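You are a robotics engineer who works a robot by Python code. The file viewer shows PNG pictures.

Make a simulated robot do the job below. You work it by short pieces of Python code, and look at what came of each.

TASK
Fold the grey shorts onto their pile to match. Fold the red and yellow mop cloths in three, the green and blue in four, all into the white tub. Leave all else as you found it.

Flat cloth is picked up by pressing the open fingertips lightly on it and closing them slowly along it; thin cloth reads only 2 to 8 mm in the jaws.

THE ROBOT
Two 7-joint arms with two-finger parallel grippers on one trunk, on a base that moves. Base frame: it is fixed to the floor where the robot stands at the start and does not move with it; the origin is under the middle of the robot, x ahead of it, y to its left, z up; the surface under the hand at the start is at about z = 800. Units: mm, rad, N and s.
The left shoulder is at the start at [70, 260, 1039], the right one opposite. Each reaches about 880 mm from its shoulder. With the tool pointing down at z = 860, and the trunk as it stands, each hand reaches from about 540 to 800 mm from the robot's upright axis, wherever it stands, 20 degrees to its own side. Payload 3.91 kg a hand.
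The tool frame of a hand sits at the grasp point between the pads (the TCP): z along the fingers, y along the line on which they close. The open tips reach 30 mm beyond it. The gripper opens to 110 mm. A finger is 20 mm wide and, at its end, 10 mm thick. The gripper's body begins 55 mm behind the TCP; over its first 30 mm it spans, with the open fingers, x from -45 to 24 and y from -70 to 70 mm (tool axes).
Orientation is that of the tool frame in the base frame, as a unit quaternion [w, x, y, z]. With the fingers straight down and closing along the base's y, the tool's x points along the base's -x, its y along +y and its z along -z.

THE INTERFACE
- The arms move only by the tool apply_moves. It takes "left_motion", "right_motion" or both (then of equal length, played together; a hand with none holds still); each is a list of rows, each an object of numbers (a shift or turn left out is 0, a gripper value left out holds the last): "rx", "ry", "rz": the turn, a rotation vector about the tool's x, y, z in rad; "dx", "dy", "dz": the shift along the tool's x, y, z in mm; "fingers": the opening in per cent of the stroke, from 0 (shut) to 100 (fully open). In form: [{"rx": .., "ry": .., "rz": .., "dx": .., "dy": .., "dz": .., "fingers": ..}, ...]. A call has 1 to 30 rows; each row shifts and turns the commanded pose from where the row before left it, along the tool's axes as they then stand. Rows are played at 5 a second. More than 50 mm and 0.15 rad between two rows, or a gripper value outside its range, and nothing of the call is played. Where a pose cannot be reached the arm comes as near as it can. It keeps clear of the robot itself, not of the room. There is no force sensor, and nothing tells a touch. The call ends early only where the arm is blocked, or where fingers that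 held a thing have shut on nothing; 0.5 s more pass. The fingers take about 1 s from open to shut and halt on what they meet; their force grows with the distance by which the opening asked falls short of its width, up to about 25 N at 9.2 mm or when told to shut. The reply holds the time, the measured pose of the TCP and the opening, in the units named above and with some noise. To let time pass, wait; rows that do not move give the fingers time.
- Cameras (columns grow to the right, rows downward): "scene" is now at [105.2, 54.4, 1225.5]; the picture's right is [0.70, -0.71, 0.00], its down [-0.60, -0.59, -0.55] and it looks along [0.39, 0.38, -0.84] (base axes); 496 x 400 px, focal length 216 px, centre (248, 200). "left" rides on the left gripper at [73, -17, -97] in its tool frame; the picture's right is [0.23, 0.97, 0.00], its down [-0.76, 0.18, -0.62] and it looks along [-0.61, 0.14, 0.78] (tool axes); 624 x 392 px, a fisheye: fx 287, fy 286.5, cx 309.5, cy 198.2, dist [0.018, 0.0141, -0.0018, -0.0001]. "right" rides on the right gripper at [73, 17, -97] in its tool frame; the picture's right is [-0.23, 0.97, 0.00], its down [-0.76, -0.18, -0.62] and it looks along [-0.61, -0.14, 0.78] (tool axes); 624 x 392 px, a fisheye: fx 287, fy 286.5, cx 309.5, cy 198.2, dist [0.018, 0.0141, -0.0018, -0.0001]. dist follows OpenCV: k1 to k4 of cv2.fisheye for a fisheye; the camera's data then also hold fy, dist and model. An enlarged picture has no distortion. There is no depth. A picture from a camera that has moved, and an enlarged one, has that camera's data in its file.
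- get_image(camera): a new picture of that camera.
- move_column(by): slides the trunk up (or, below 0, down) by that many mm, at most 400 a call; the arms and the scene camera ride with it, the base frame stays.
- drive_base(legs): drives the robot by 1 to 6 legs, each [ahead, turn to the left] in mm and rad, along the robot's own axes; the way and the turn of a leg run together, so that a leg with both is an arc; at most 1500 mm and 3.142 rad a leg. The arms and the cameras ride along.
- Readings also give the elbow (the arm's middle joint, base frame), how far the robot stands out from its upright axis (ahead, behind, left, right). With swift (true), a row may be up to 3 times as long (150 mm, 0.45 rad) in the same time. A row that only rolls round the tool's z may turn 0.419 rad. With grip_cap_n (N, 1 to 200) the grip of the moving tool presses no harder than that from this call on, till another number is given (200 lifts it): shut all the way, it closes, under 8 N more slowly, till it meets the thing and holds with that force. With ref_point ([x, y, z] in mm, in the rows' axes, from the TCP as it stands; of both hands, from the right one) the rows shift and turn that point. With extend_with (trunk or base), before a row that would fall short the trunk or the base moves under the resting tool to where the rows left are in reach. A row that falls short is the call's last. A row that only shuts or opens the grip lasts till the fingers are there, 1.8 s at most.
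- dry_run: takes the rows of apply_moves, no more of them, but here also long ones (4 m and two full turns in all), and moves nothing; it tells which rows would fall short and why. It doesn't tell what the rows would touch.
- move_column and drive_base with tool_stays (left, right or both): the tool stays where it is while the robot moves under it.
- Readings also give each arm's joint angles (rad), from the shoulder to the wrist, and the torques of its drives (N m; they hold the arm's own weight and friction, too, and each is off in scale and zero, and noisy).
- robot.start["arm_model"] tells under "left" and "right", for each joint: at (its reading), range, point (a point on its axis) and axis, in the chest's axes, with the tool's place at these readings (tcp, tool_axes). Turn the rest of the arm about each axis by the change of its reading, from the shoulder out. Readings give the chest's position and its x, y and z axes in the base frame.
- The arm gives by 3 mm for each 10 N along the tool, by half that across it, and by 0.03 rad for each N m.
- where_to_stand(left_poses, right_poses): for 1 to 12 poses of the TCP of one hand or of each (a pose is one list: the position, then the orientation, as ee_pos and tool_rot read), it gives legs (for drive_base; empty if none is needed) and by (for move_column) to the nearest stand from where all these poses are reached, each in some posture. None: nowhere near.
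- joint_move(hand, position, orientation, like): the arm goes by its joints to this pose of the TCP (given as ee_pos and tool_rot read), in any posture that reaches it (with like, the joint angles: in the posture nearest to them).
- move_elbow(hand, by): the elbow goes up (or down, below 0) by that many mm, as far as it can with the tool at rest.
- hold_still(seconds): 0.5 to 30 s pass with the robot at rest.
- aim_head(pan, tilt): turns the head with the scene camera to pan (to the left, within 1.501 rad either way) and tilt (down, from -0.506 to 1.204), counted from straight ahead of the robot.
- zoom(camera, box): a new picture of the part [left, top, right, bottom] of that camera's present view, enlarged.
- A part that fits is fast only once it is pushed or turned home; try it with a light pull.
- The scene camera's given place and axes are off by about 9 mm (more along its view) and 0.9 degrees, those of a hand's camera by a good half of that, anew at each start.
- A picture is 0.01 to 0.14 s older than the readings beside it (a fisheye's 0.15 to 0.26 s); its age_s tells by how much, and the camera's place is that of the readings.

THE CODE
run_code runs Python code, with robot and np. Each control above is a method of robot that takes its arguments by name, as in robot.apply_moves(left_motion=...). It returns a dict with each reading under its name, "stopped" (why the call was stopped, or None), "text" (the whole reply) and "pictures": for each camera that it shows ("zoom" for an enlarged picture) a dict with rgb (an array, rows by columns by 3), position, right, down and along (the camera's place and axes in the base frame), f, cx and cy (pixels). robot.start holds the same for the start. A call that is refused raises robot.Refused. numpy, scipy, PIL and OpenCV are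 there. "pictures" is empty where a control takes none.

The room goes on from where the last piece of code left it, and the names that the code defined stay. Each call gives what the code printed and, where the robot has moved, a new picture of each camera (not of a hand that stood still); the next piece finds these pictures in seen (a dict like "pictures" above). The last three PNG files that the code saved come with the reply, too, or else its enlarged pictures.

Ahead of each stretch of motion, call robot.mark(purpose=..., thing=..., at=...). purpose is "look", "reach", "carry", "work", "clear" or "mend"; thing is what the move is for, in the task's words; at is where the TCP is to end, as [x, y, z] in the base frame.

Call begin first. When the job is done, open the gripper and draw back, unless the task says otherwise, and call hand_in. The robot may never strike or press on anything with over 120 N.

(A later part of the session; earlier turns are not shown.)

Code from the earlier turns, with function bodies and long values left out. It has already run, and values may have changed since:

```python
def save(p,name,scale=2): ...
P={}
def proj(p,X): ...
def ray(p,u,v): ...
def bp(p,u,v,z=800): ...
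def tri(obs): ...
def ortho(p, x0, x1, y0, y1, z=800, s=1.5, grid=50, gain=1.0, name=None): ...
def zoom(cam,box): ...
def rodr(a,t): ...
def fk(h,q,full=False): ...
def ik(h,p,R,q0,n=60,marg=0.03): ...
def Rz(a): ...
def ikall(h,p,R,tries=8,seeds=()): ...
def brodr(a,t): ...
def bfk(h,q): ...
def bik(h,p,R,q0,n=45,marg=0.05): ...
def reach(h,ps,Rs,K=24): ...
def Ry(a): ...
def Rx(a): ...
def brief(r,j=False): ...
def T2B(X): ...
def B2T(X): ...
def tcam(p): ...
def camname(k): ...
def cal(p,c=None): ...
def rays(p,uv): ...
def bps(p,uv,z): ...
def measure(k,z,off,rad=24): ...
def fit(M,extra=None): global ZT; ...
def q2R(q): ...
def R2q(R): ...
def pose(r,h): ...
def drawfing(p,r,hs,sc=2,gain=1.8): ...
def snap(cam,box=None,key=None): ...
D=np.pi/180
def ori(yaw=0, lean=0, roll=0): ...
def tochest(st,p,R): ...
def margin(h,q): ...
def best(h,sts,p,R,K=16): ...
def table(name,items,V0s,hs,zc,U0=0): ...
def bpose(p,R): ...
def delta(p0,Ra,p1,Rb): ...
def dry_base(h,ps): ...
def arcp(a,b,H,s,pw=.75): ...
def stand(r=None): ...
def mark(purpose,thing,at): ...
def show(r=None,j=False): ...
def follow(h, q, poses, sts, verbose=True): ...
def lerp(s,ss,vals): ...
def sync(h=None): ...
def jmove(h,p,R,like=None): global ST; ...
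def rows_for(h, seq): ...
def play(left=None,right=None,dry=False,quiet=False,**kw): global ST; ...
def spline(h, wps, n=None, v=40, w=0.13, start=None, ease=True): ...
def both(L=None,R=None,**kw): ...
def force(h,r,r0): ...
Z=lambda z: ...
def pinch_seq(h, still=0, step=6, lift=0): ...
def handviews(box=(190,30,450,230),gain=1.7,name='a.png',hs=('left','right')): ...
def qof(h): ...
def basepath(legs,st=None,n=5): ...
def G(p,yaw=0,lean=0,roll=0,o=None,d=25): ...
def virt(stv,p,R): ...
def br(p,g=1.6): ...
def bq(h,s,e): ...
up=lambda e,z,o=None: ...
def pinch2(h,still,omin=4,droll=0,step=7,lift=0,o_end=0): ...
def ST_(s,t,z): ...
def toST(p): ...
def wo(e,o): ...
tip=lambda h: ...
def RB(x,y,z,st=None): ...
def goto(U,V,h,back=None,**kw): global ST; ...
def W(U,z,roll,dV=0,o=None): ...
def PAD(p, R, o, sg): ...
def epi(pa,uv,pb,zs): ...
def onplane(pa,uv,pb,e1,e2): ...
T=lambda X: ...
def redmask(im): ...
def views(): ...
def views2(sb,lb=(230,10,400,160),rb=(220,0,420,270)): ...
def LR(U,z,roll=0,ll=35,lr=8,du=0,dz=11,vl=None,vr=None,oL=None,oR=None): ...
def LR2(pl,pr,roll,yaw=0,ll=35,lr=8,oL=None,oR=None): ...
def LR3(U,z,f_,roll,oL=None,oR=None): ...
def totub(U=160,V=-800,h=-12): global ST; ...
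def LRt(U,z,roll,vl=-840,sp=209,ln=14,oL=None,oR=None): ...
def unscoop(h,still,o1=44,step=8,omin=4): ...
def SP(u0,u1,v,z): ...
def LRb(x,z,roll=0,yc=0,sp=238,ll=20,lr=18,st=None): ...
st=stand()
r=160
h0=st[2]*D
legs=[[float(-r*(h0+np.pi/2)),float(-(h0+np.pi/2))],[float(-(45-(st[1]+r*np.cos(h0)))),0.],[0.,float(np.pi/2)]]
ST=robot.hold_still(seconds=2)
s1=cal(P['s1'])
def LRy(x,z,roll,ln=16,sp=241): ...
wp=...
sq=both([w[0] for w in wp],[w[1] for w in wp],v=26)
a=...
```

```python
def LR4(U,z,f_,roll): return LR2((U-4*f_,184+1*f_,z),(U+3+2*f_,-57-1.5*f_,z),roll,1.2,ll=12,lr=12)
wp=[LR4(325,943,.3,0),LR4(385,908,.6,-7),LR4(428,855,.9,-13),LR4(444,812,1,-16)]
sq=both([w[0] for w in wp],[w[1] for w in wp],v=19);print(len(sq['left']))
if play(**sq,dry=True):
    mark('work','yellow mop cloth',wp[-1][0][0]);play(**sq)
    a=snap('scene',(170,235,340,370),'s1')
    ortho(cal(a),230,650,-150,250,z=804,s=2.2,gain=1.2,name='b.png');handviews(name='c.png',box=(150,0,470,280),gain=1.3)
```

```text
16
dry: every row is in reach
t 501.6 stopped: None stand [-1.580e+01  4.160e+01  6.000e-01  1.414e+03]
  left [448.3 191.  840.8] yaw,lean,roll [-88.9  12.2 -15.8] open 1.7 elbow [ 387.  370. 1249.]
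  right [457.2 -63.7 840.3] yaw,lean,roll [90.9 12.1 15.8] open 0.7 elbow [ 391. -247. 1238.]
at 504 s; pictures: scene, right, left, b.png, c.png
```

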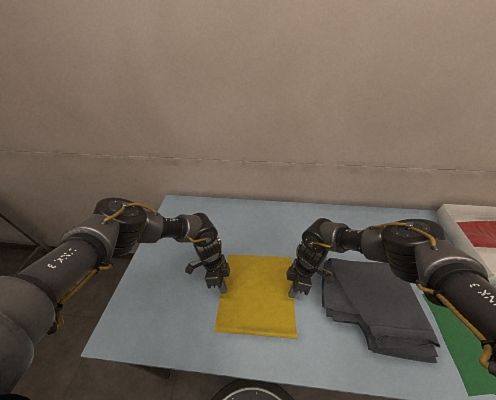

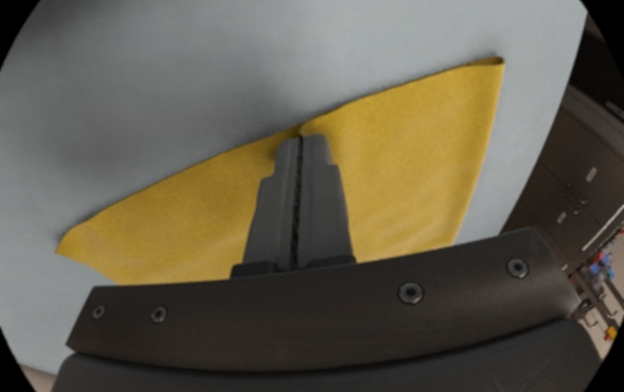

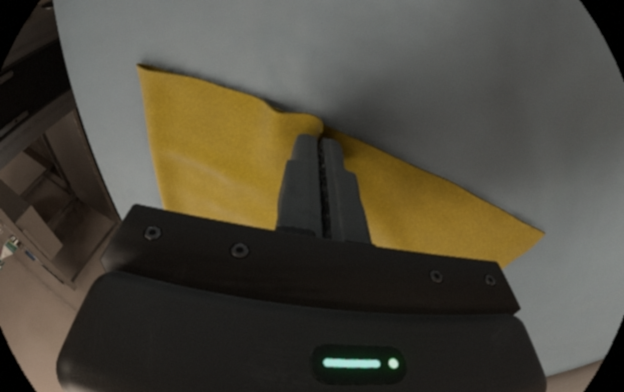

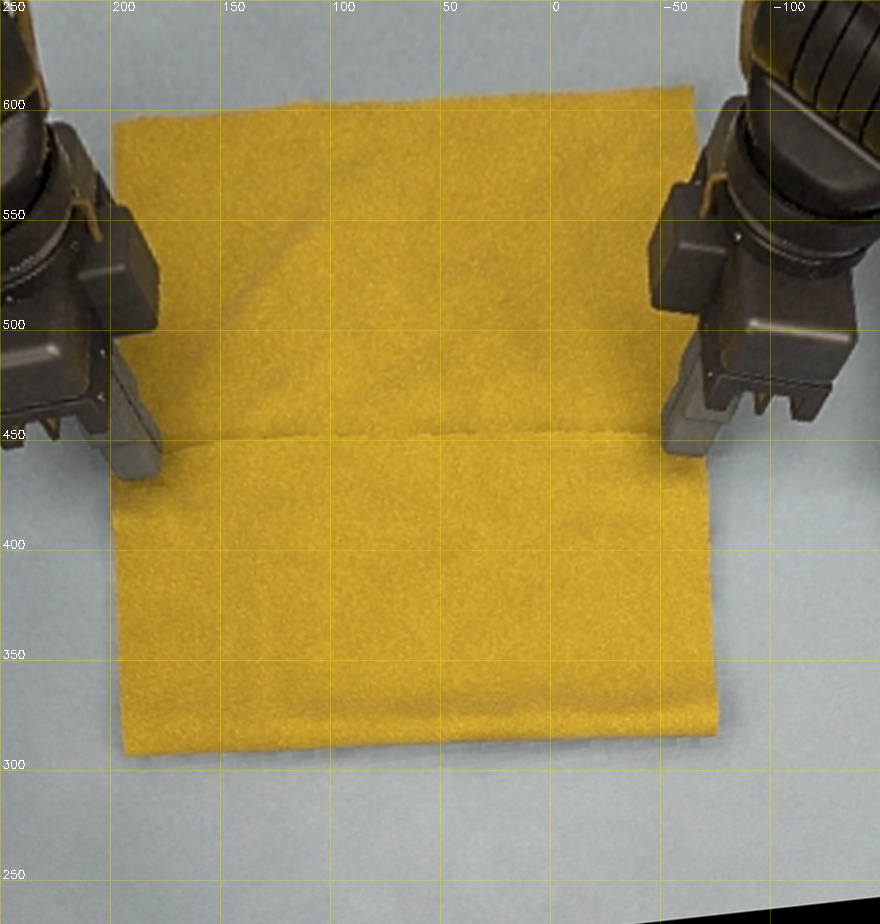

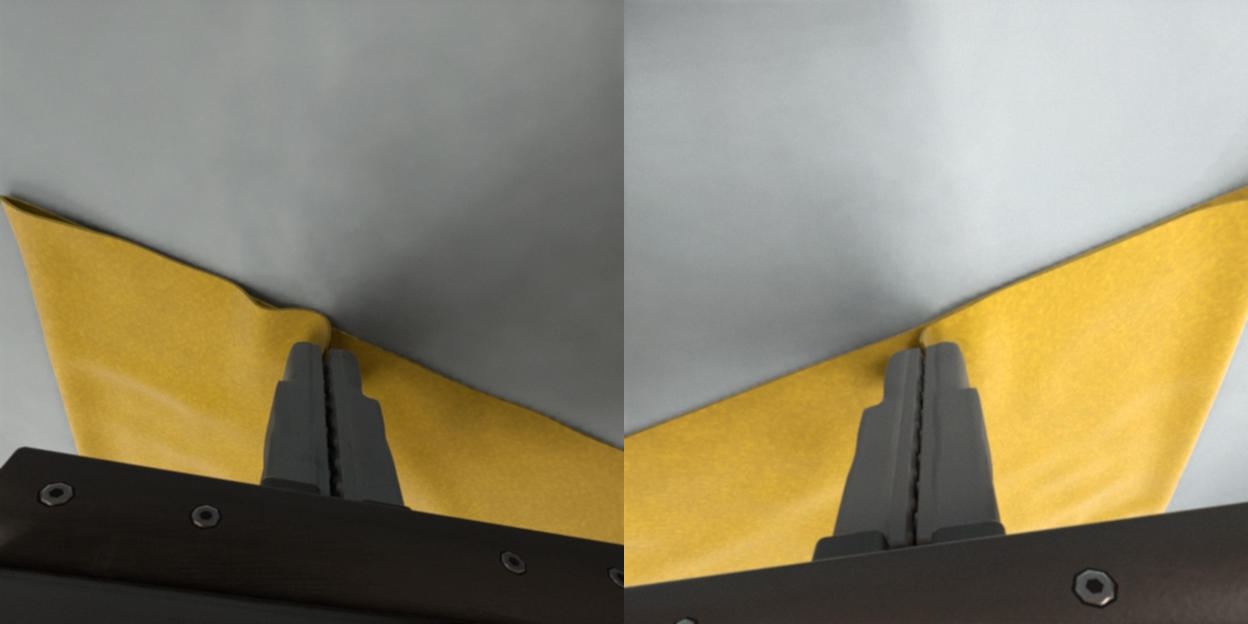

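```python
tl,tr=tip('left'),tip('right')
w0=LR2(tl+[1,0,0],tr+[1,0,0],-16,1.2,ll=12,lr=12)
sq={h:[(e[0],e[1],o) for o in(8,16,16)] for h,e in zip(('left','right'),w0)}
mark('clear','yellow mop cloth',w0[0][0]);play(**sq,quiet=True)
wp=[LR2(tl+[10,0,4],tr+[10,0,4],-14,1.2,ll=12,lr=12,oL=24,oR=24),LR2((500,184,880),(510,-54,880),-7,2,ll=12,lr=12,oL=30,oR=30),LR2((578,184,925),(592,-51,925),-3,3,ll=11,lr=11,oL=30,oR=30)]
sq=both([w[0] for w in wp],[w[1] for w in wp],v=24)
if play(**sq,dry=True):
    mark('reach','yellow mop cloth',(590,184,832));play(**sq,quiet=True)
    ST=robot.move_column(by=-80);sync();show()
    c=snap('left',(200,20,440,220),'l1');b=snap('right',(180,20,420,220),'r1')
    i1=ortho(cal(c),530,640,130,240,z=802,s=5,grid=10,gain=1.4);i2=ortho(cal(b),530,640,-110,0,z=802,s=5,grid=10,gain=1.2);save(np.concatenate([i1,i2],1),'a.png',1)
    a=snap('scene',(170,235,340,390),'s1');ortho(cal(a),270,650,-150,250,z=804,s=2.2,gain=1.2,name='b.png')
```

```text
dry: every row is in reach
t 510.2 stopped: None stand [-1.6300e+01  4.1700e+01  6.0000e-01  1.3327e+03]
  left [579.9 190.  875.7] yaw,lean,roll [-87.1  11.2  -3.1] open 29.8 elbow [ 419.  359. 1254.]
  right [593.2 -56.2 875.7] yaw,lean,roll [92.9 10.9  3.1] open 30.2 elbow [ 425. -219. 1242.]
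at 510 s; pictures: scene, right, left, a.png, b.png
```

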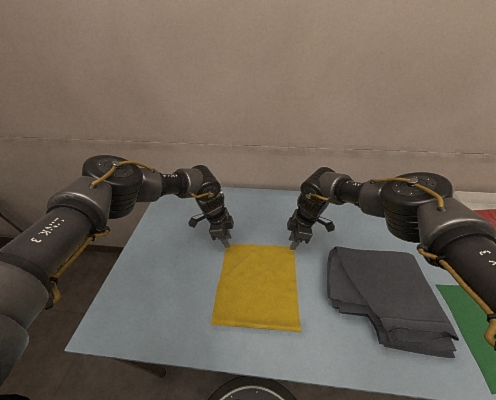

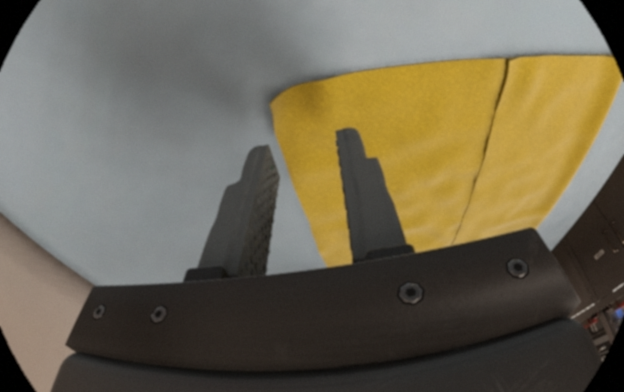

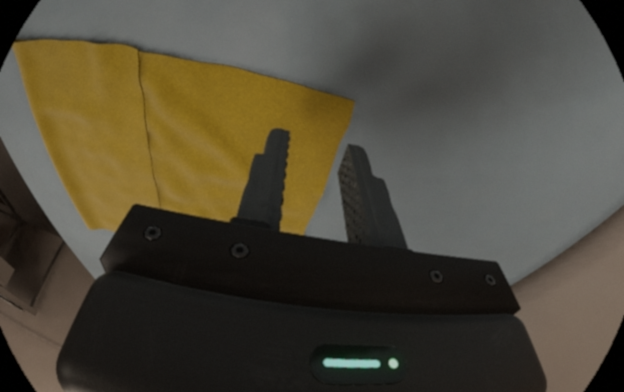

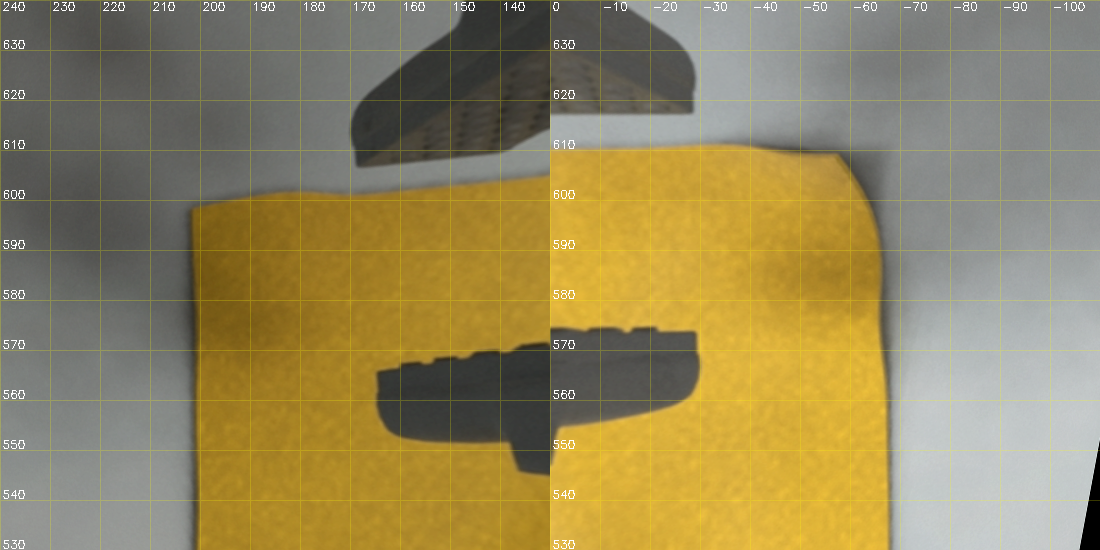

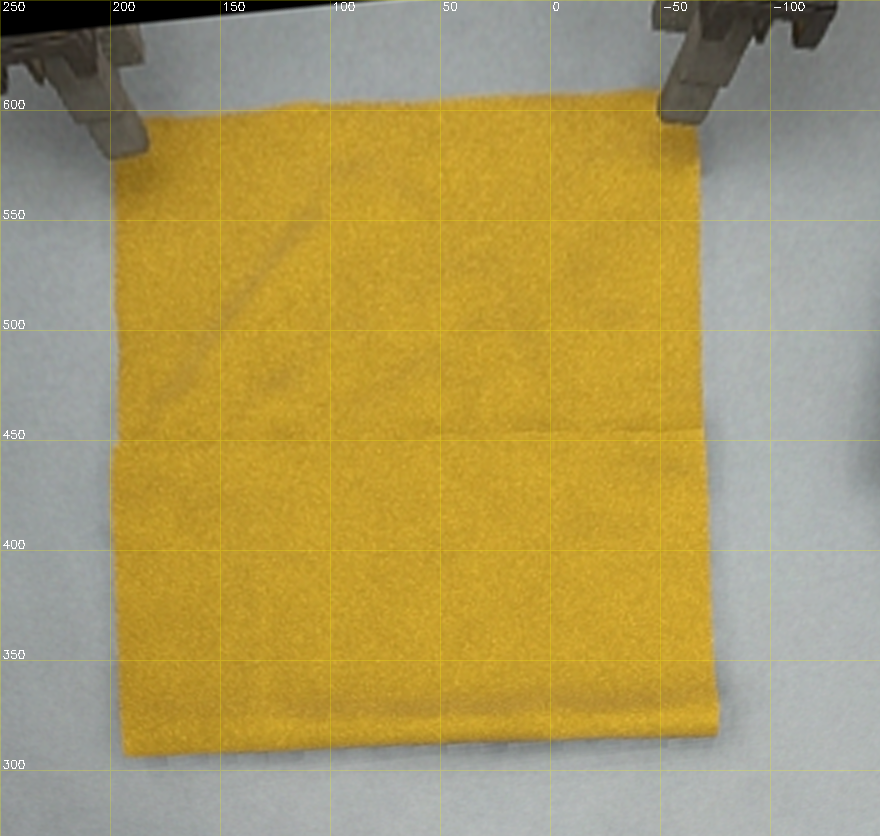

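```python
def scoop(eL,eR,far,hover=14,lift=(1.5,4,7),omin=4,dr=4,step=5,look=True):
    sq=both([up(eL,hover),eL],[up(eR,hover),eR],v=14)
    if not play(**sq,dry=True):return
    play(**sq,quiet=True);s_=-1 if far else 1
    i0=np.concatenate([br(snap(h,(220,50,400,220)),1.35) for h in('left','right')],1)
    sl=pinch2('left',s_,omin=omin,droll=s_*dr,step=step);sr=pinch2('right',-s_,omin=omin,droll=-s_*dr,step=step)
    n=max(len(sl),len(sr));sl+=[sl[-1]]*(n-len(sl));sr+=[sr[-1]]*(n-len(sr))
    dv=np.array([s_*1.,0,4]);sl+=[(sl[-1][0]+dv*k,sl[-1][1],0) for k in lift];sr+=[(sr[-1][0]+dv*k,sr[-1][1],0) for k in lift]
    play(left=sl,right=sr)
    i1=np.concatenate([br(snap(h,(220,50,400,220)),1.35) for h in('left','right')],1);save(np.concatenate([i0,i1],0),'c.png',.8)
eL=PAD((606,186,800.3),ori(-87,10,-4),30,+1);eR=PAD((617,-51,800.3),ori(91.5,10,4),30,-1)
mark('reach','yellow mop cloth',eL[0]);scoop(eL,eR,True)
```

```text
dry: every row is in reach
t 514.5 stopped: None stand [-1.5400e+01  4.1800e+01  6.0000e-01  1.3327e+03]
  left [575.  189.5 857.7] yaw,lean,roll [-86.9  10.1  -7.9] open 0.5 elbow [ 418.  332. 1237.]
  right [587.4 -56.1 857.7] yaw,lean,roll [91.7 10.2  8. ] open 1.9 elbow [ 418. -182. 1222.]
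at 515 s; pictures: scene, right, left, c.png
```

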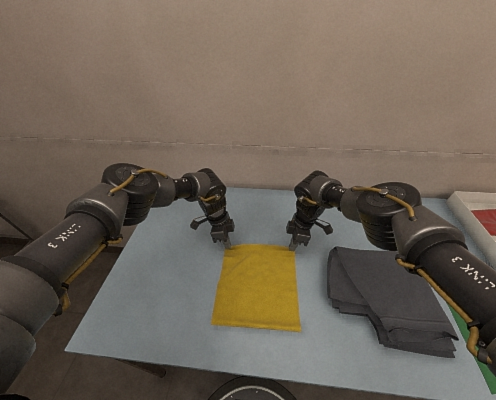

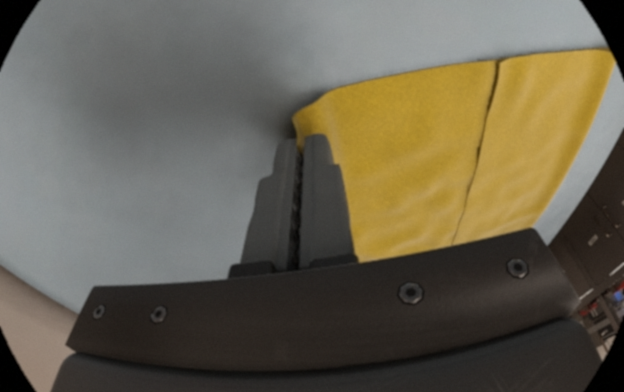

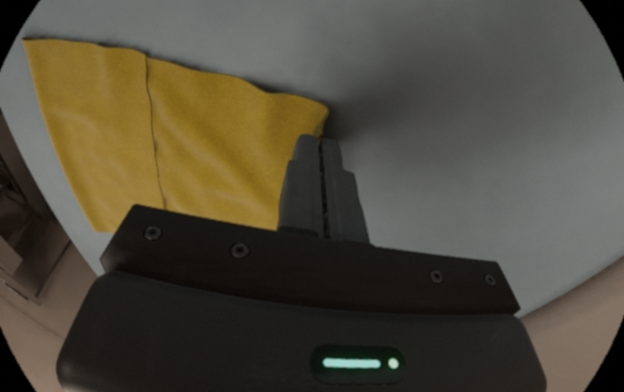

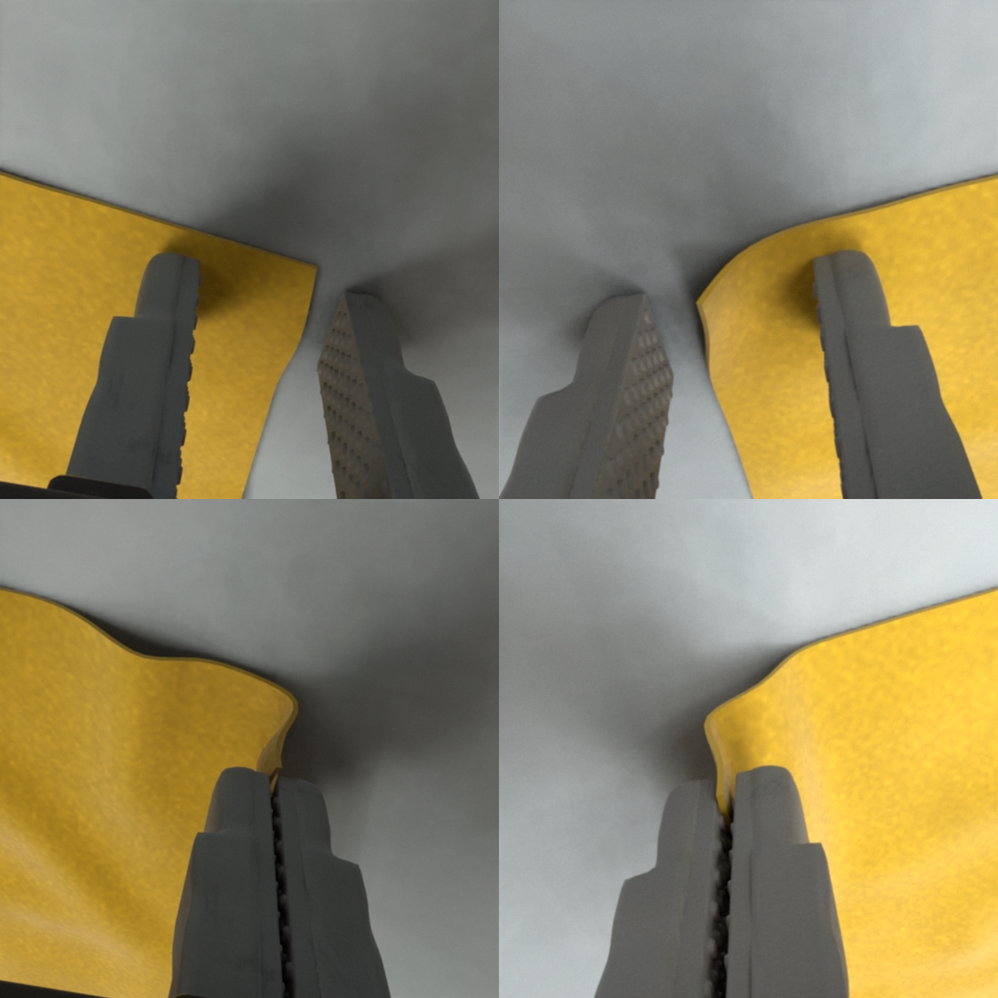

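```python
def LR5(U,z,f_,roll): return LR2((U,184.5-4.5*f_,z),(U+11,-51-8*f_,z),roll,2,ll=10+4*f_,lr=10+4*f_)
wp=[LR5(548,885,.15,-4),LR5(492,927,.35,4),LR5(432,930,.55,12),LR5(366,893,.8,22),LR5(324,843,.95,29),LR5(310,820,1,32)]
sq=both([w[0] for w in wp],[w[1] for w in wp],v=22);print(len(sq['left']))
if play(**sq,dry=True):
    mark('work','yellow mop cloth',wp[-1][0][0]);play(**sq)
    a=snap('scene',(190,255,330,365),'s1')
    ortho(cal(a),260,500,-150,250,z=806,s=2.4,gain=1.2,name='b.png');handviews(name='c.png',box=(150,0,470,280),gain=1.3)
```

```text
20
dry: left hand would fall short: row 18, 19, 20 (row 18: the arm can't take that pose from this posture; short by 16.0 mm and 0.035 rad; another posture of the arm reaches the last pose; with extend_with the robot looks for a place from which the rows are in reach)
at 515 s; pictures: scene
```

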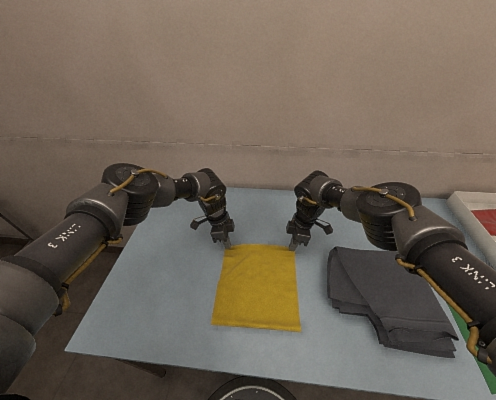

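```python
for rl,ln in[(20,14),(20,22),(12,20),(26,24)]:
    def LR5(U,z,f_,roll): return LR2((U,184.5-4.5*f_,z),(U+11,-51-8*f_,z),roll,2,ll=10+(ln-10)*f_,lr=10+(ln-10)*f_)
    wp=[LR5(548,885,.15,-4),LR5(492,927,.35,2),LR5(432,930,.55,rl*.4),LR5(366,893,.8,rl*.7),LR5(324,843,.95,rl*.9),LR5(310,820,1,rl)]
    sq=both([w[0] for w in wp],[w[1] for w in wp],v=22);print(rl,ln)
    if play(**sq,dry=True):break
```

```text
20 14
dry: every row is in reach
at 515 s; pictures: scene
```

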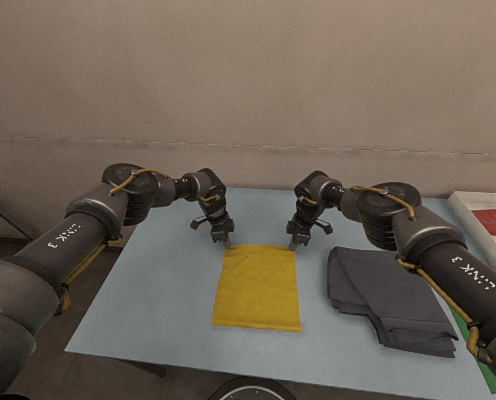

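```python
mark('work','yellow mop cloth',wp[-1][0][0]);play(**sq)
a=snap('scene',(190,255,330,365),'s1')
ortho(cal(a),260,500,-150,250,z=806,s=2.4,gain=1.2,name='b.png');handviews(name='c.png',box=(150,0,470,280),gain=1.3)
```

```text
t 519.1 stopped: None stand [-1.5600e+01  4.1700e+01  6.0000e-01  1.3334e+03]
  left [299.8 185.5 845.6] yaw,lean,roll [-88.   13.5  20. ] open 0.5 elbow [ 333.  479. 1150.]
  right [312.2 -67.3 845.6] yaw,lean,roll [ 92.  14. -20.] open 1.9 elbow [ 341. -370. 1133.]
at 519 s; pictures: scene, right, left, b.png, c.png
```

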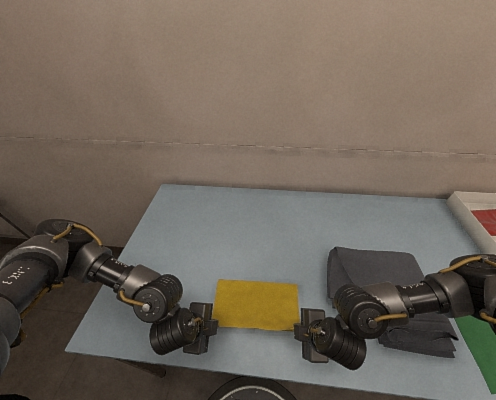

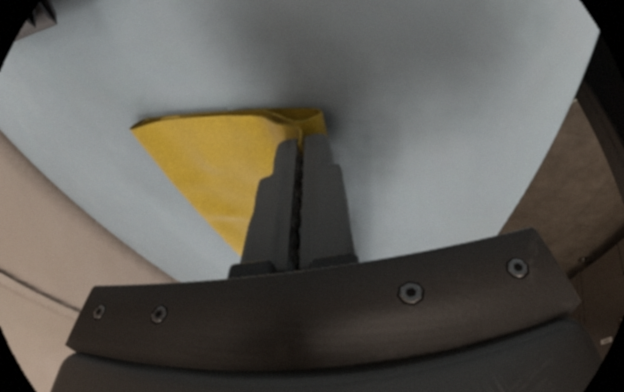

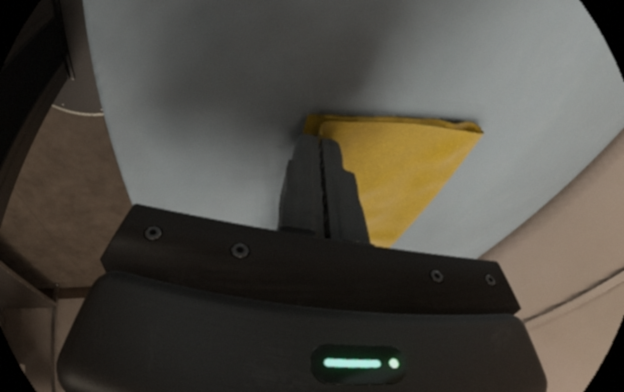

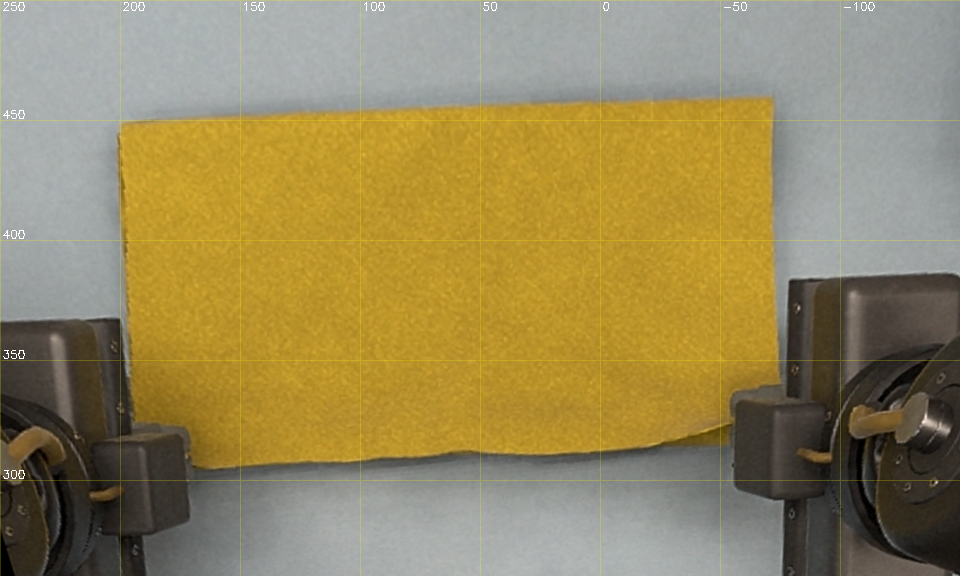

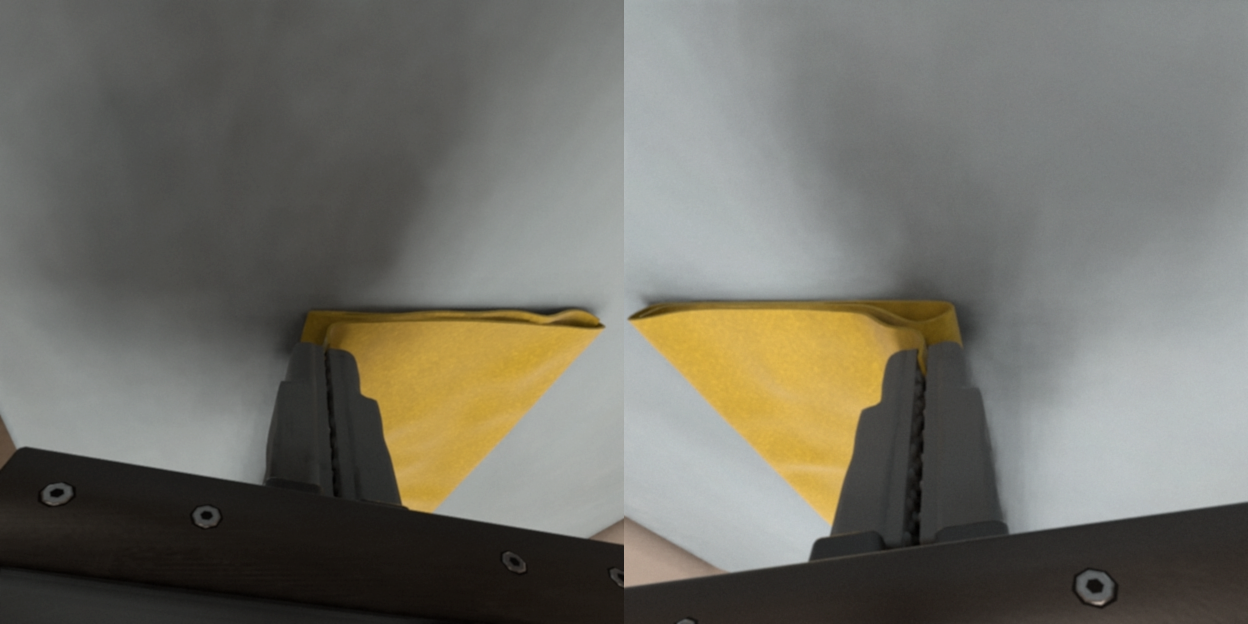

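```python
tl,tr=tip('left'),tip('right')
w0=LR2(tl+[0,0,-2],tr+[0,0,-2],20,2,ll=14,lr=14)
sq={h:[(e[0],e[1],o) for o in(8,16,16)] for h,e in zip(('left','right'),w0)}
mark('clear','yellow mop cloth',w0[0][0]);play(**sq,quiet=True)
wp=[LR2(tl+[-10,0,6],tr+[-11,0,6],18,2,ll=14,lr=14,oL=24,oR=24),LR2((317,170,842),(323,-50,842),5,2,ll=10,lr=10,oL=32,oR=32)]
sq=both([w[0] for w in wp],[w[1] for w in wp],v=12,w=.11);mark('reach','yellow mop cloth',wp[-1][0][0]);play(**sq)
c=snap('left',(180,10,480,260),'l1');b=snap('right',(140,10,440,260),'r1')
i1=ortho(cal(c),280,480,100,220,z=806,s=3.4,grid=10,gain=1.4);i2=ortho(cal(b),280,480,-110,10,z=806,s=3.4,grid=10,gain=1.2)
save(np.concatenate([i1,i2],1),'a.png',1);save(np.concatenate([br(c,1.3),br(b,1.2)],1),'b.png',1)
```

```text
t 521.7 stopped: None stand [-1.5800e+01  4.1900e+01  6.0000e-01  1.3335e+03]
  left [313.7 173.9 870.2] yaw,lean,roll [-88.    9.7   5. ] open 31.0 elbow [ 387.  427. 1207.]
  right [321.1 -55.8 870.5] yaw,lean,roll [92.4 10.2 -5.1] open 31.0 elbow [ 387. -323. 1179.]
at 522 s; pictures: scene, right, left, a.png, b.png
```

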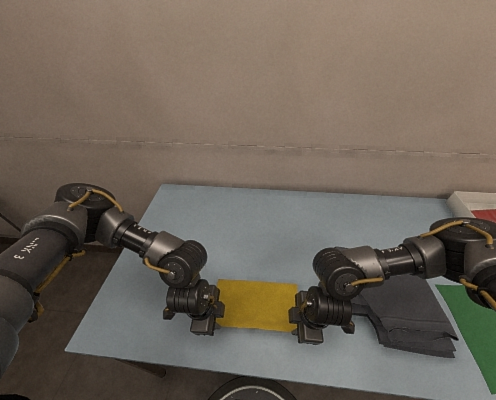

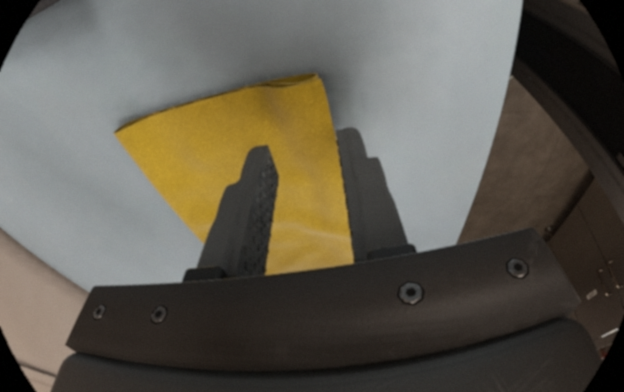

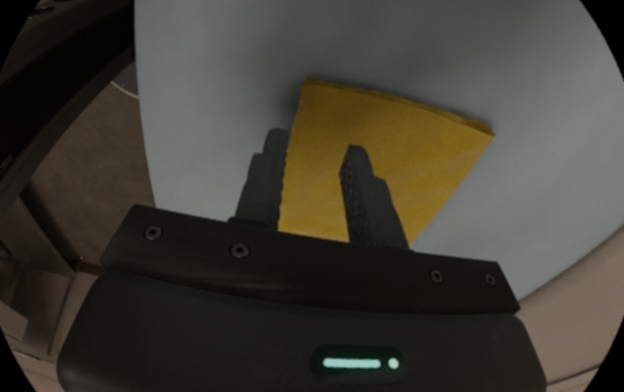

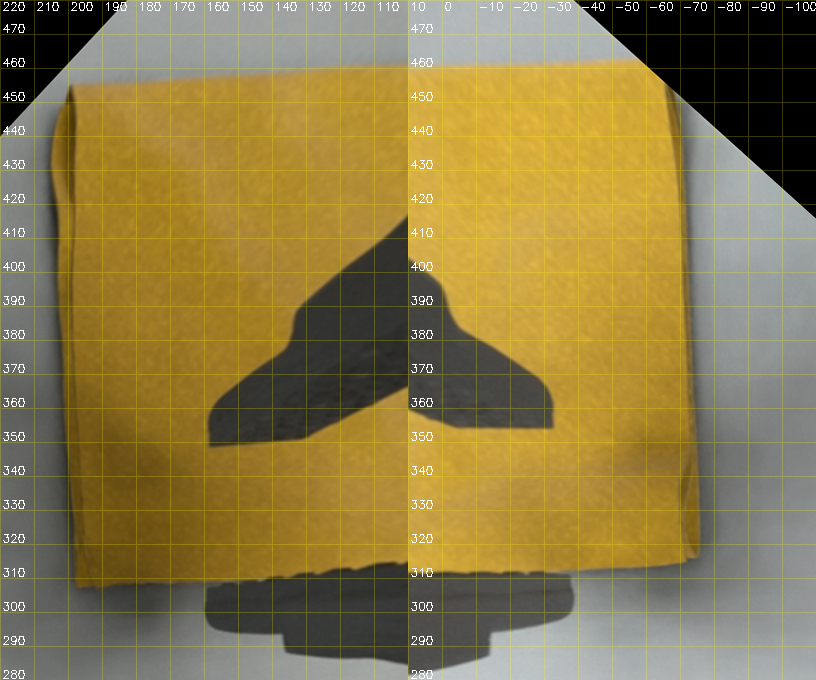

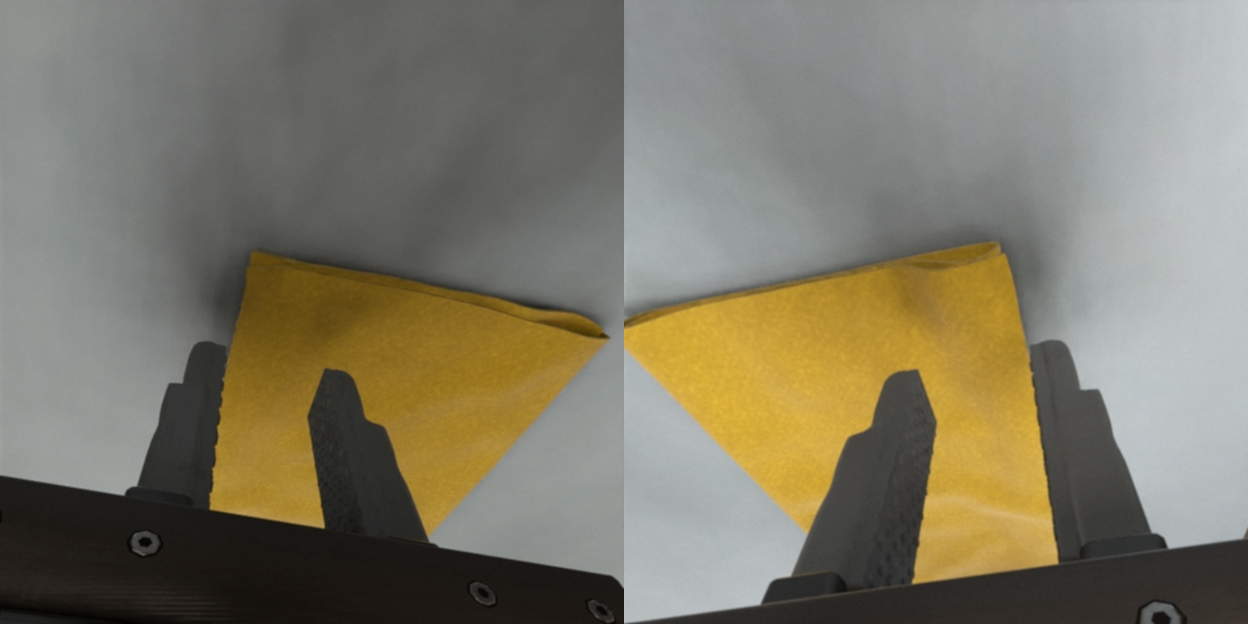

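```python
eL=PAD((301.5,171,800.8),ori(-88,10,4),33,-1);eR=PAD((305.5,-48,800.8),ori(92,10,-4),33,+1)
mark('reach','yellow mop cloth',eL[0]);scoop(eL,eR,False,omin=6,dr=5,step=5.5,lift=(1.5,4,8))
```

```text
dry: every row is in reach
t 531.3 stopped: None stand [-1.5800e+01  4.1700e+01  6.0000e-01  1.3336e+03]
  left [335.  175.4 862.3] yaw,lean,roll [-88.2   9.9   9.3] open 2.2 elbow [ 383.  433. 1203.]
  right [339.2 -53.2 862. ] yaw,lean,roll [92.2 10.1 -9.2] open 2.9 elbow [ 385. -323. 1174.]
at 531 s; pictures: scene, right, left, c.png
```

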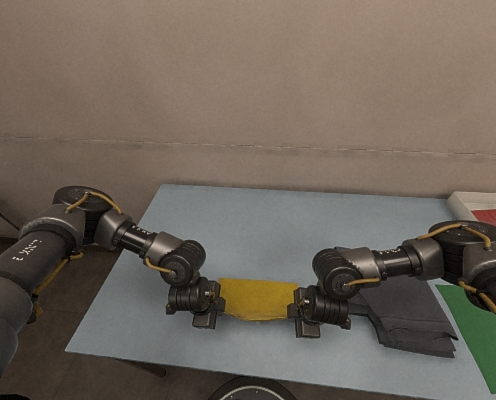

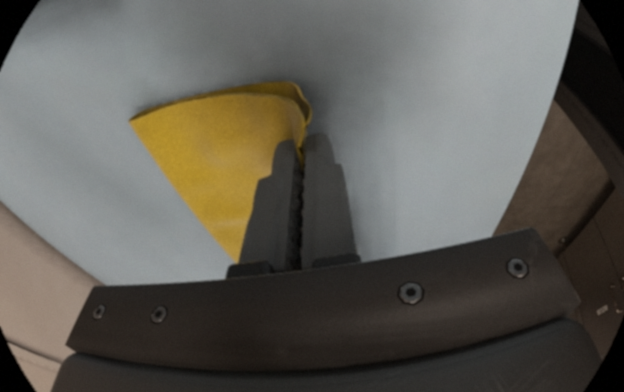

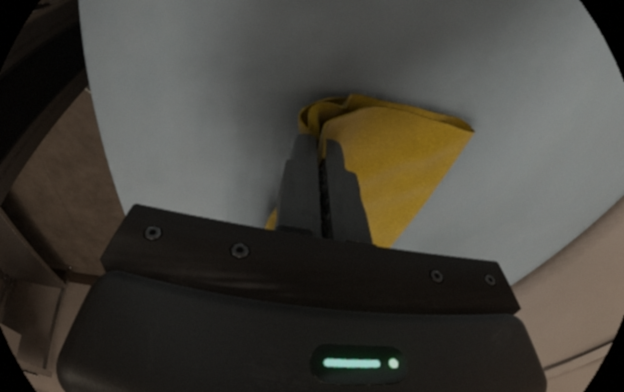

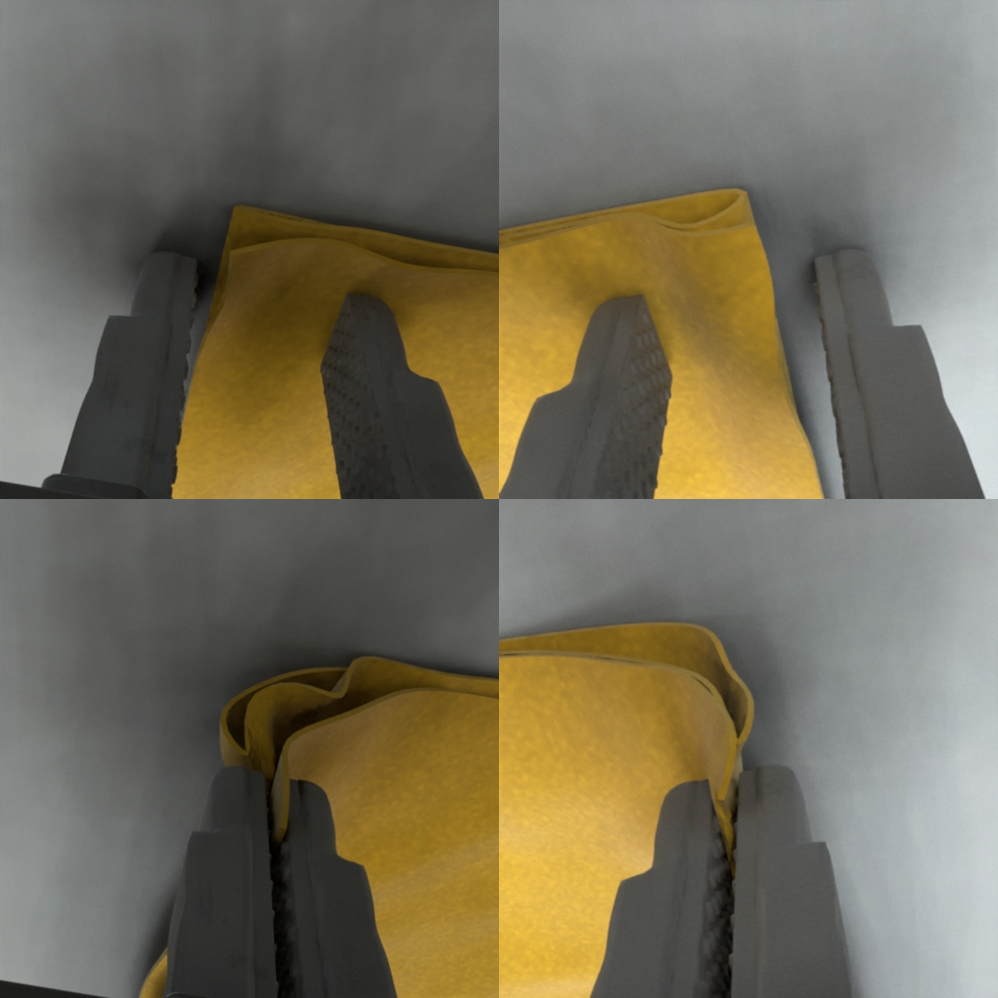

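```python
tl,tr=tip('left'),tip('right');print(tl,tr)
wp=[LR2(tl+[40,0,65],tr+[40,0,65],8,1.5,ll=12,lr=12)]
sq=both([w[0] for w in wp],[w[1] for w in wp],v=20)
mark('carry','yellow mop cloth',(760,-935,850));play(**sq);handviews(name='c.png',box=(200,10,440,230),gain=1.3)
```

```text
[339.44155612 172.04558218 833.95098182] [343.44155612 -46.95441782 833.95098182]
t 533.2 stopped: None stand [-1.5600e+01  4.1700e+01  6.0000e-01  1.3326e+03]
  left [375.4 176.2 927. ] yaw,lean,roll [-88.4  11.7   8.2] open 2.2 elbow [ 395.  448. 1261.]
  right [380.1 -54.5 926.5] yaw,lean,roll [91.7 12.2 -7.8] open 2.9 elbow [ 402. -338. 1231.]
at 535 s; pictures: scene, right, left, c.png
```

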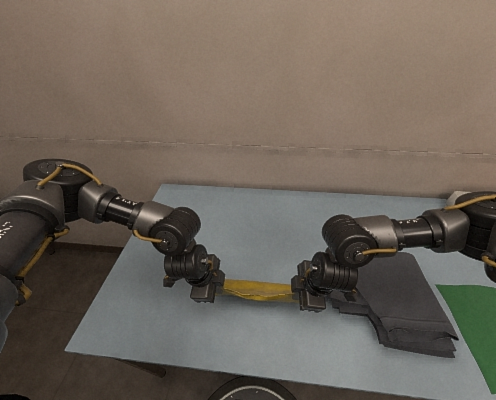

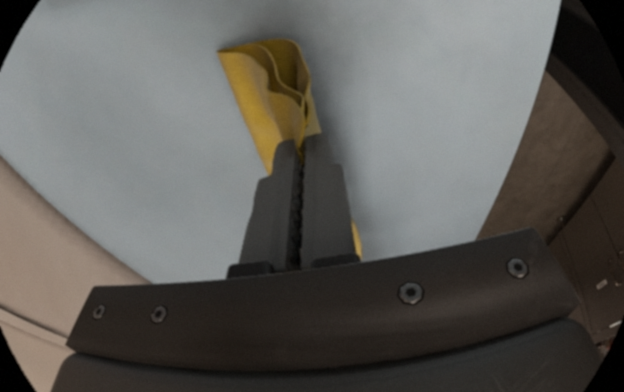

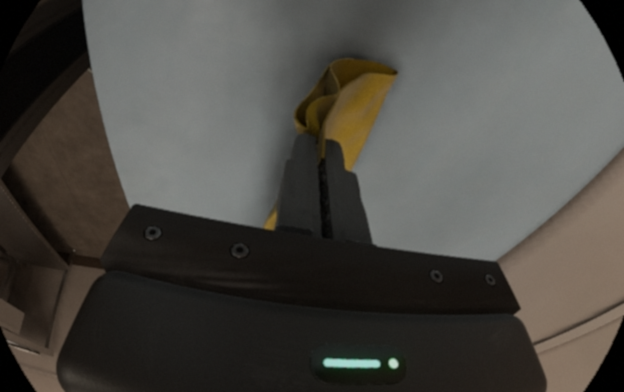

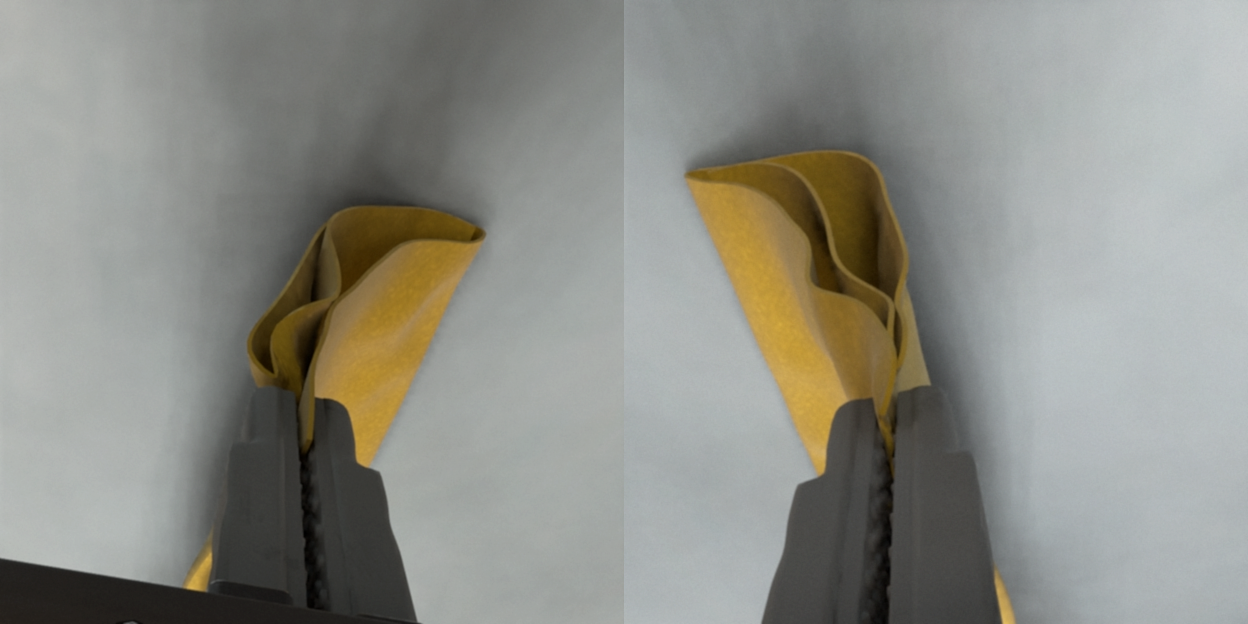

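```python
wp=[LR2((425,165,975),(426,-56,975),8,1,ll=14,lr=14),LR2((470,152,1060),(472,-70,1060),10,.6,ll=16,lr=16)]
sq=both([w[0] for w in wp],[w[1] for w in wp],v=28)
if play(**sq,dry=True):
    play(**sq,quiet=True);totub(U=155,V=-795,h=-10)
    a=snap('scene',(190,190,390,340),'s1');ortho(cal(a),550,960,-1200,-720,z=808,s=2,gain=1.2,name='b.png');handviews(name='c.png',box=(200,0,440,220),gain=1.4)
```

```text
dry: every row is in reach
[[0.0, -1.5810749417455479], [633.6434636729675, 0.0], [288.3008988968917, 1.3962634015954636]]
clock: 553.3
left_ee_pos: [837.6, -544.0, 1086.9]
left_tool_rot: [0.162, 0.657, 0.736, -0.024]
left_opening: 2.2
left_joint angles: [1.735, 0.494, -1.787, 2.086, -1.103, -0.12, 1.553]
left_joint torqu
t 554.5 stopped: None stand [ 157.6 -795.    -8.7 1333.2]
  left [ 650.6 -757.9 1087.1] yaw,lean,roll [-98.4  15.9  10.2] open 2.2 elbow [ 629. -450. 1384.]
  right [ 614.3 -992.5 1087.4] yaw,lean,roll [ 81.6  16.1 -10.1] open 2.6 elbow [  495. -1283.  1351.]
at 557 s; pictures: scene, right, left, b.png, c.png
```

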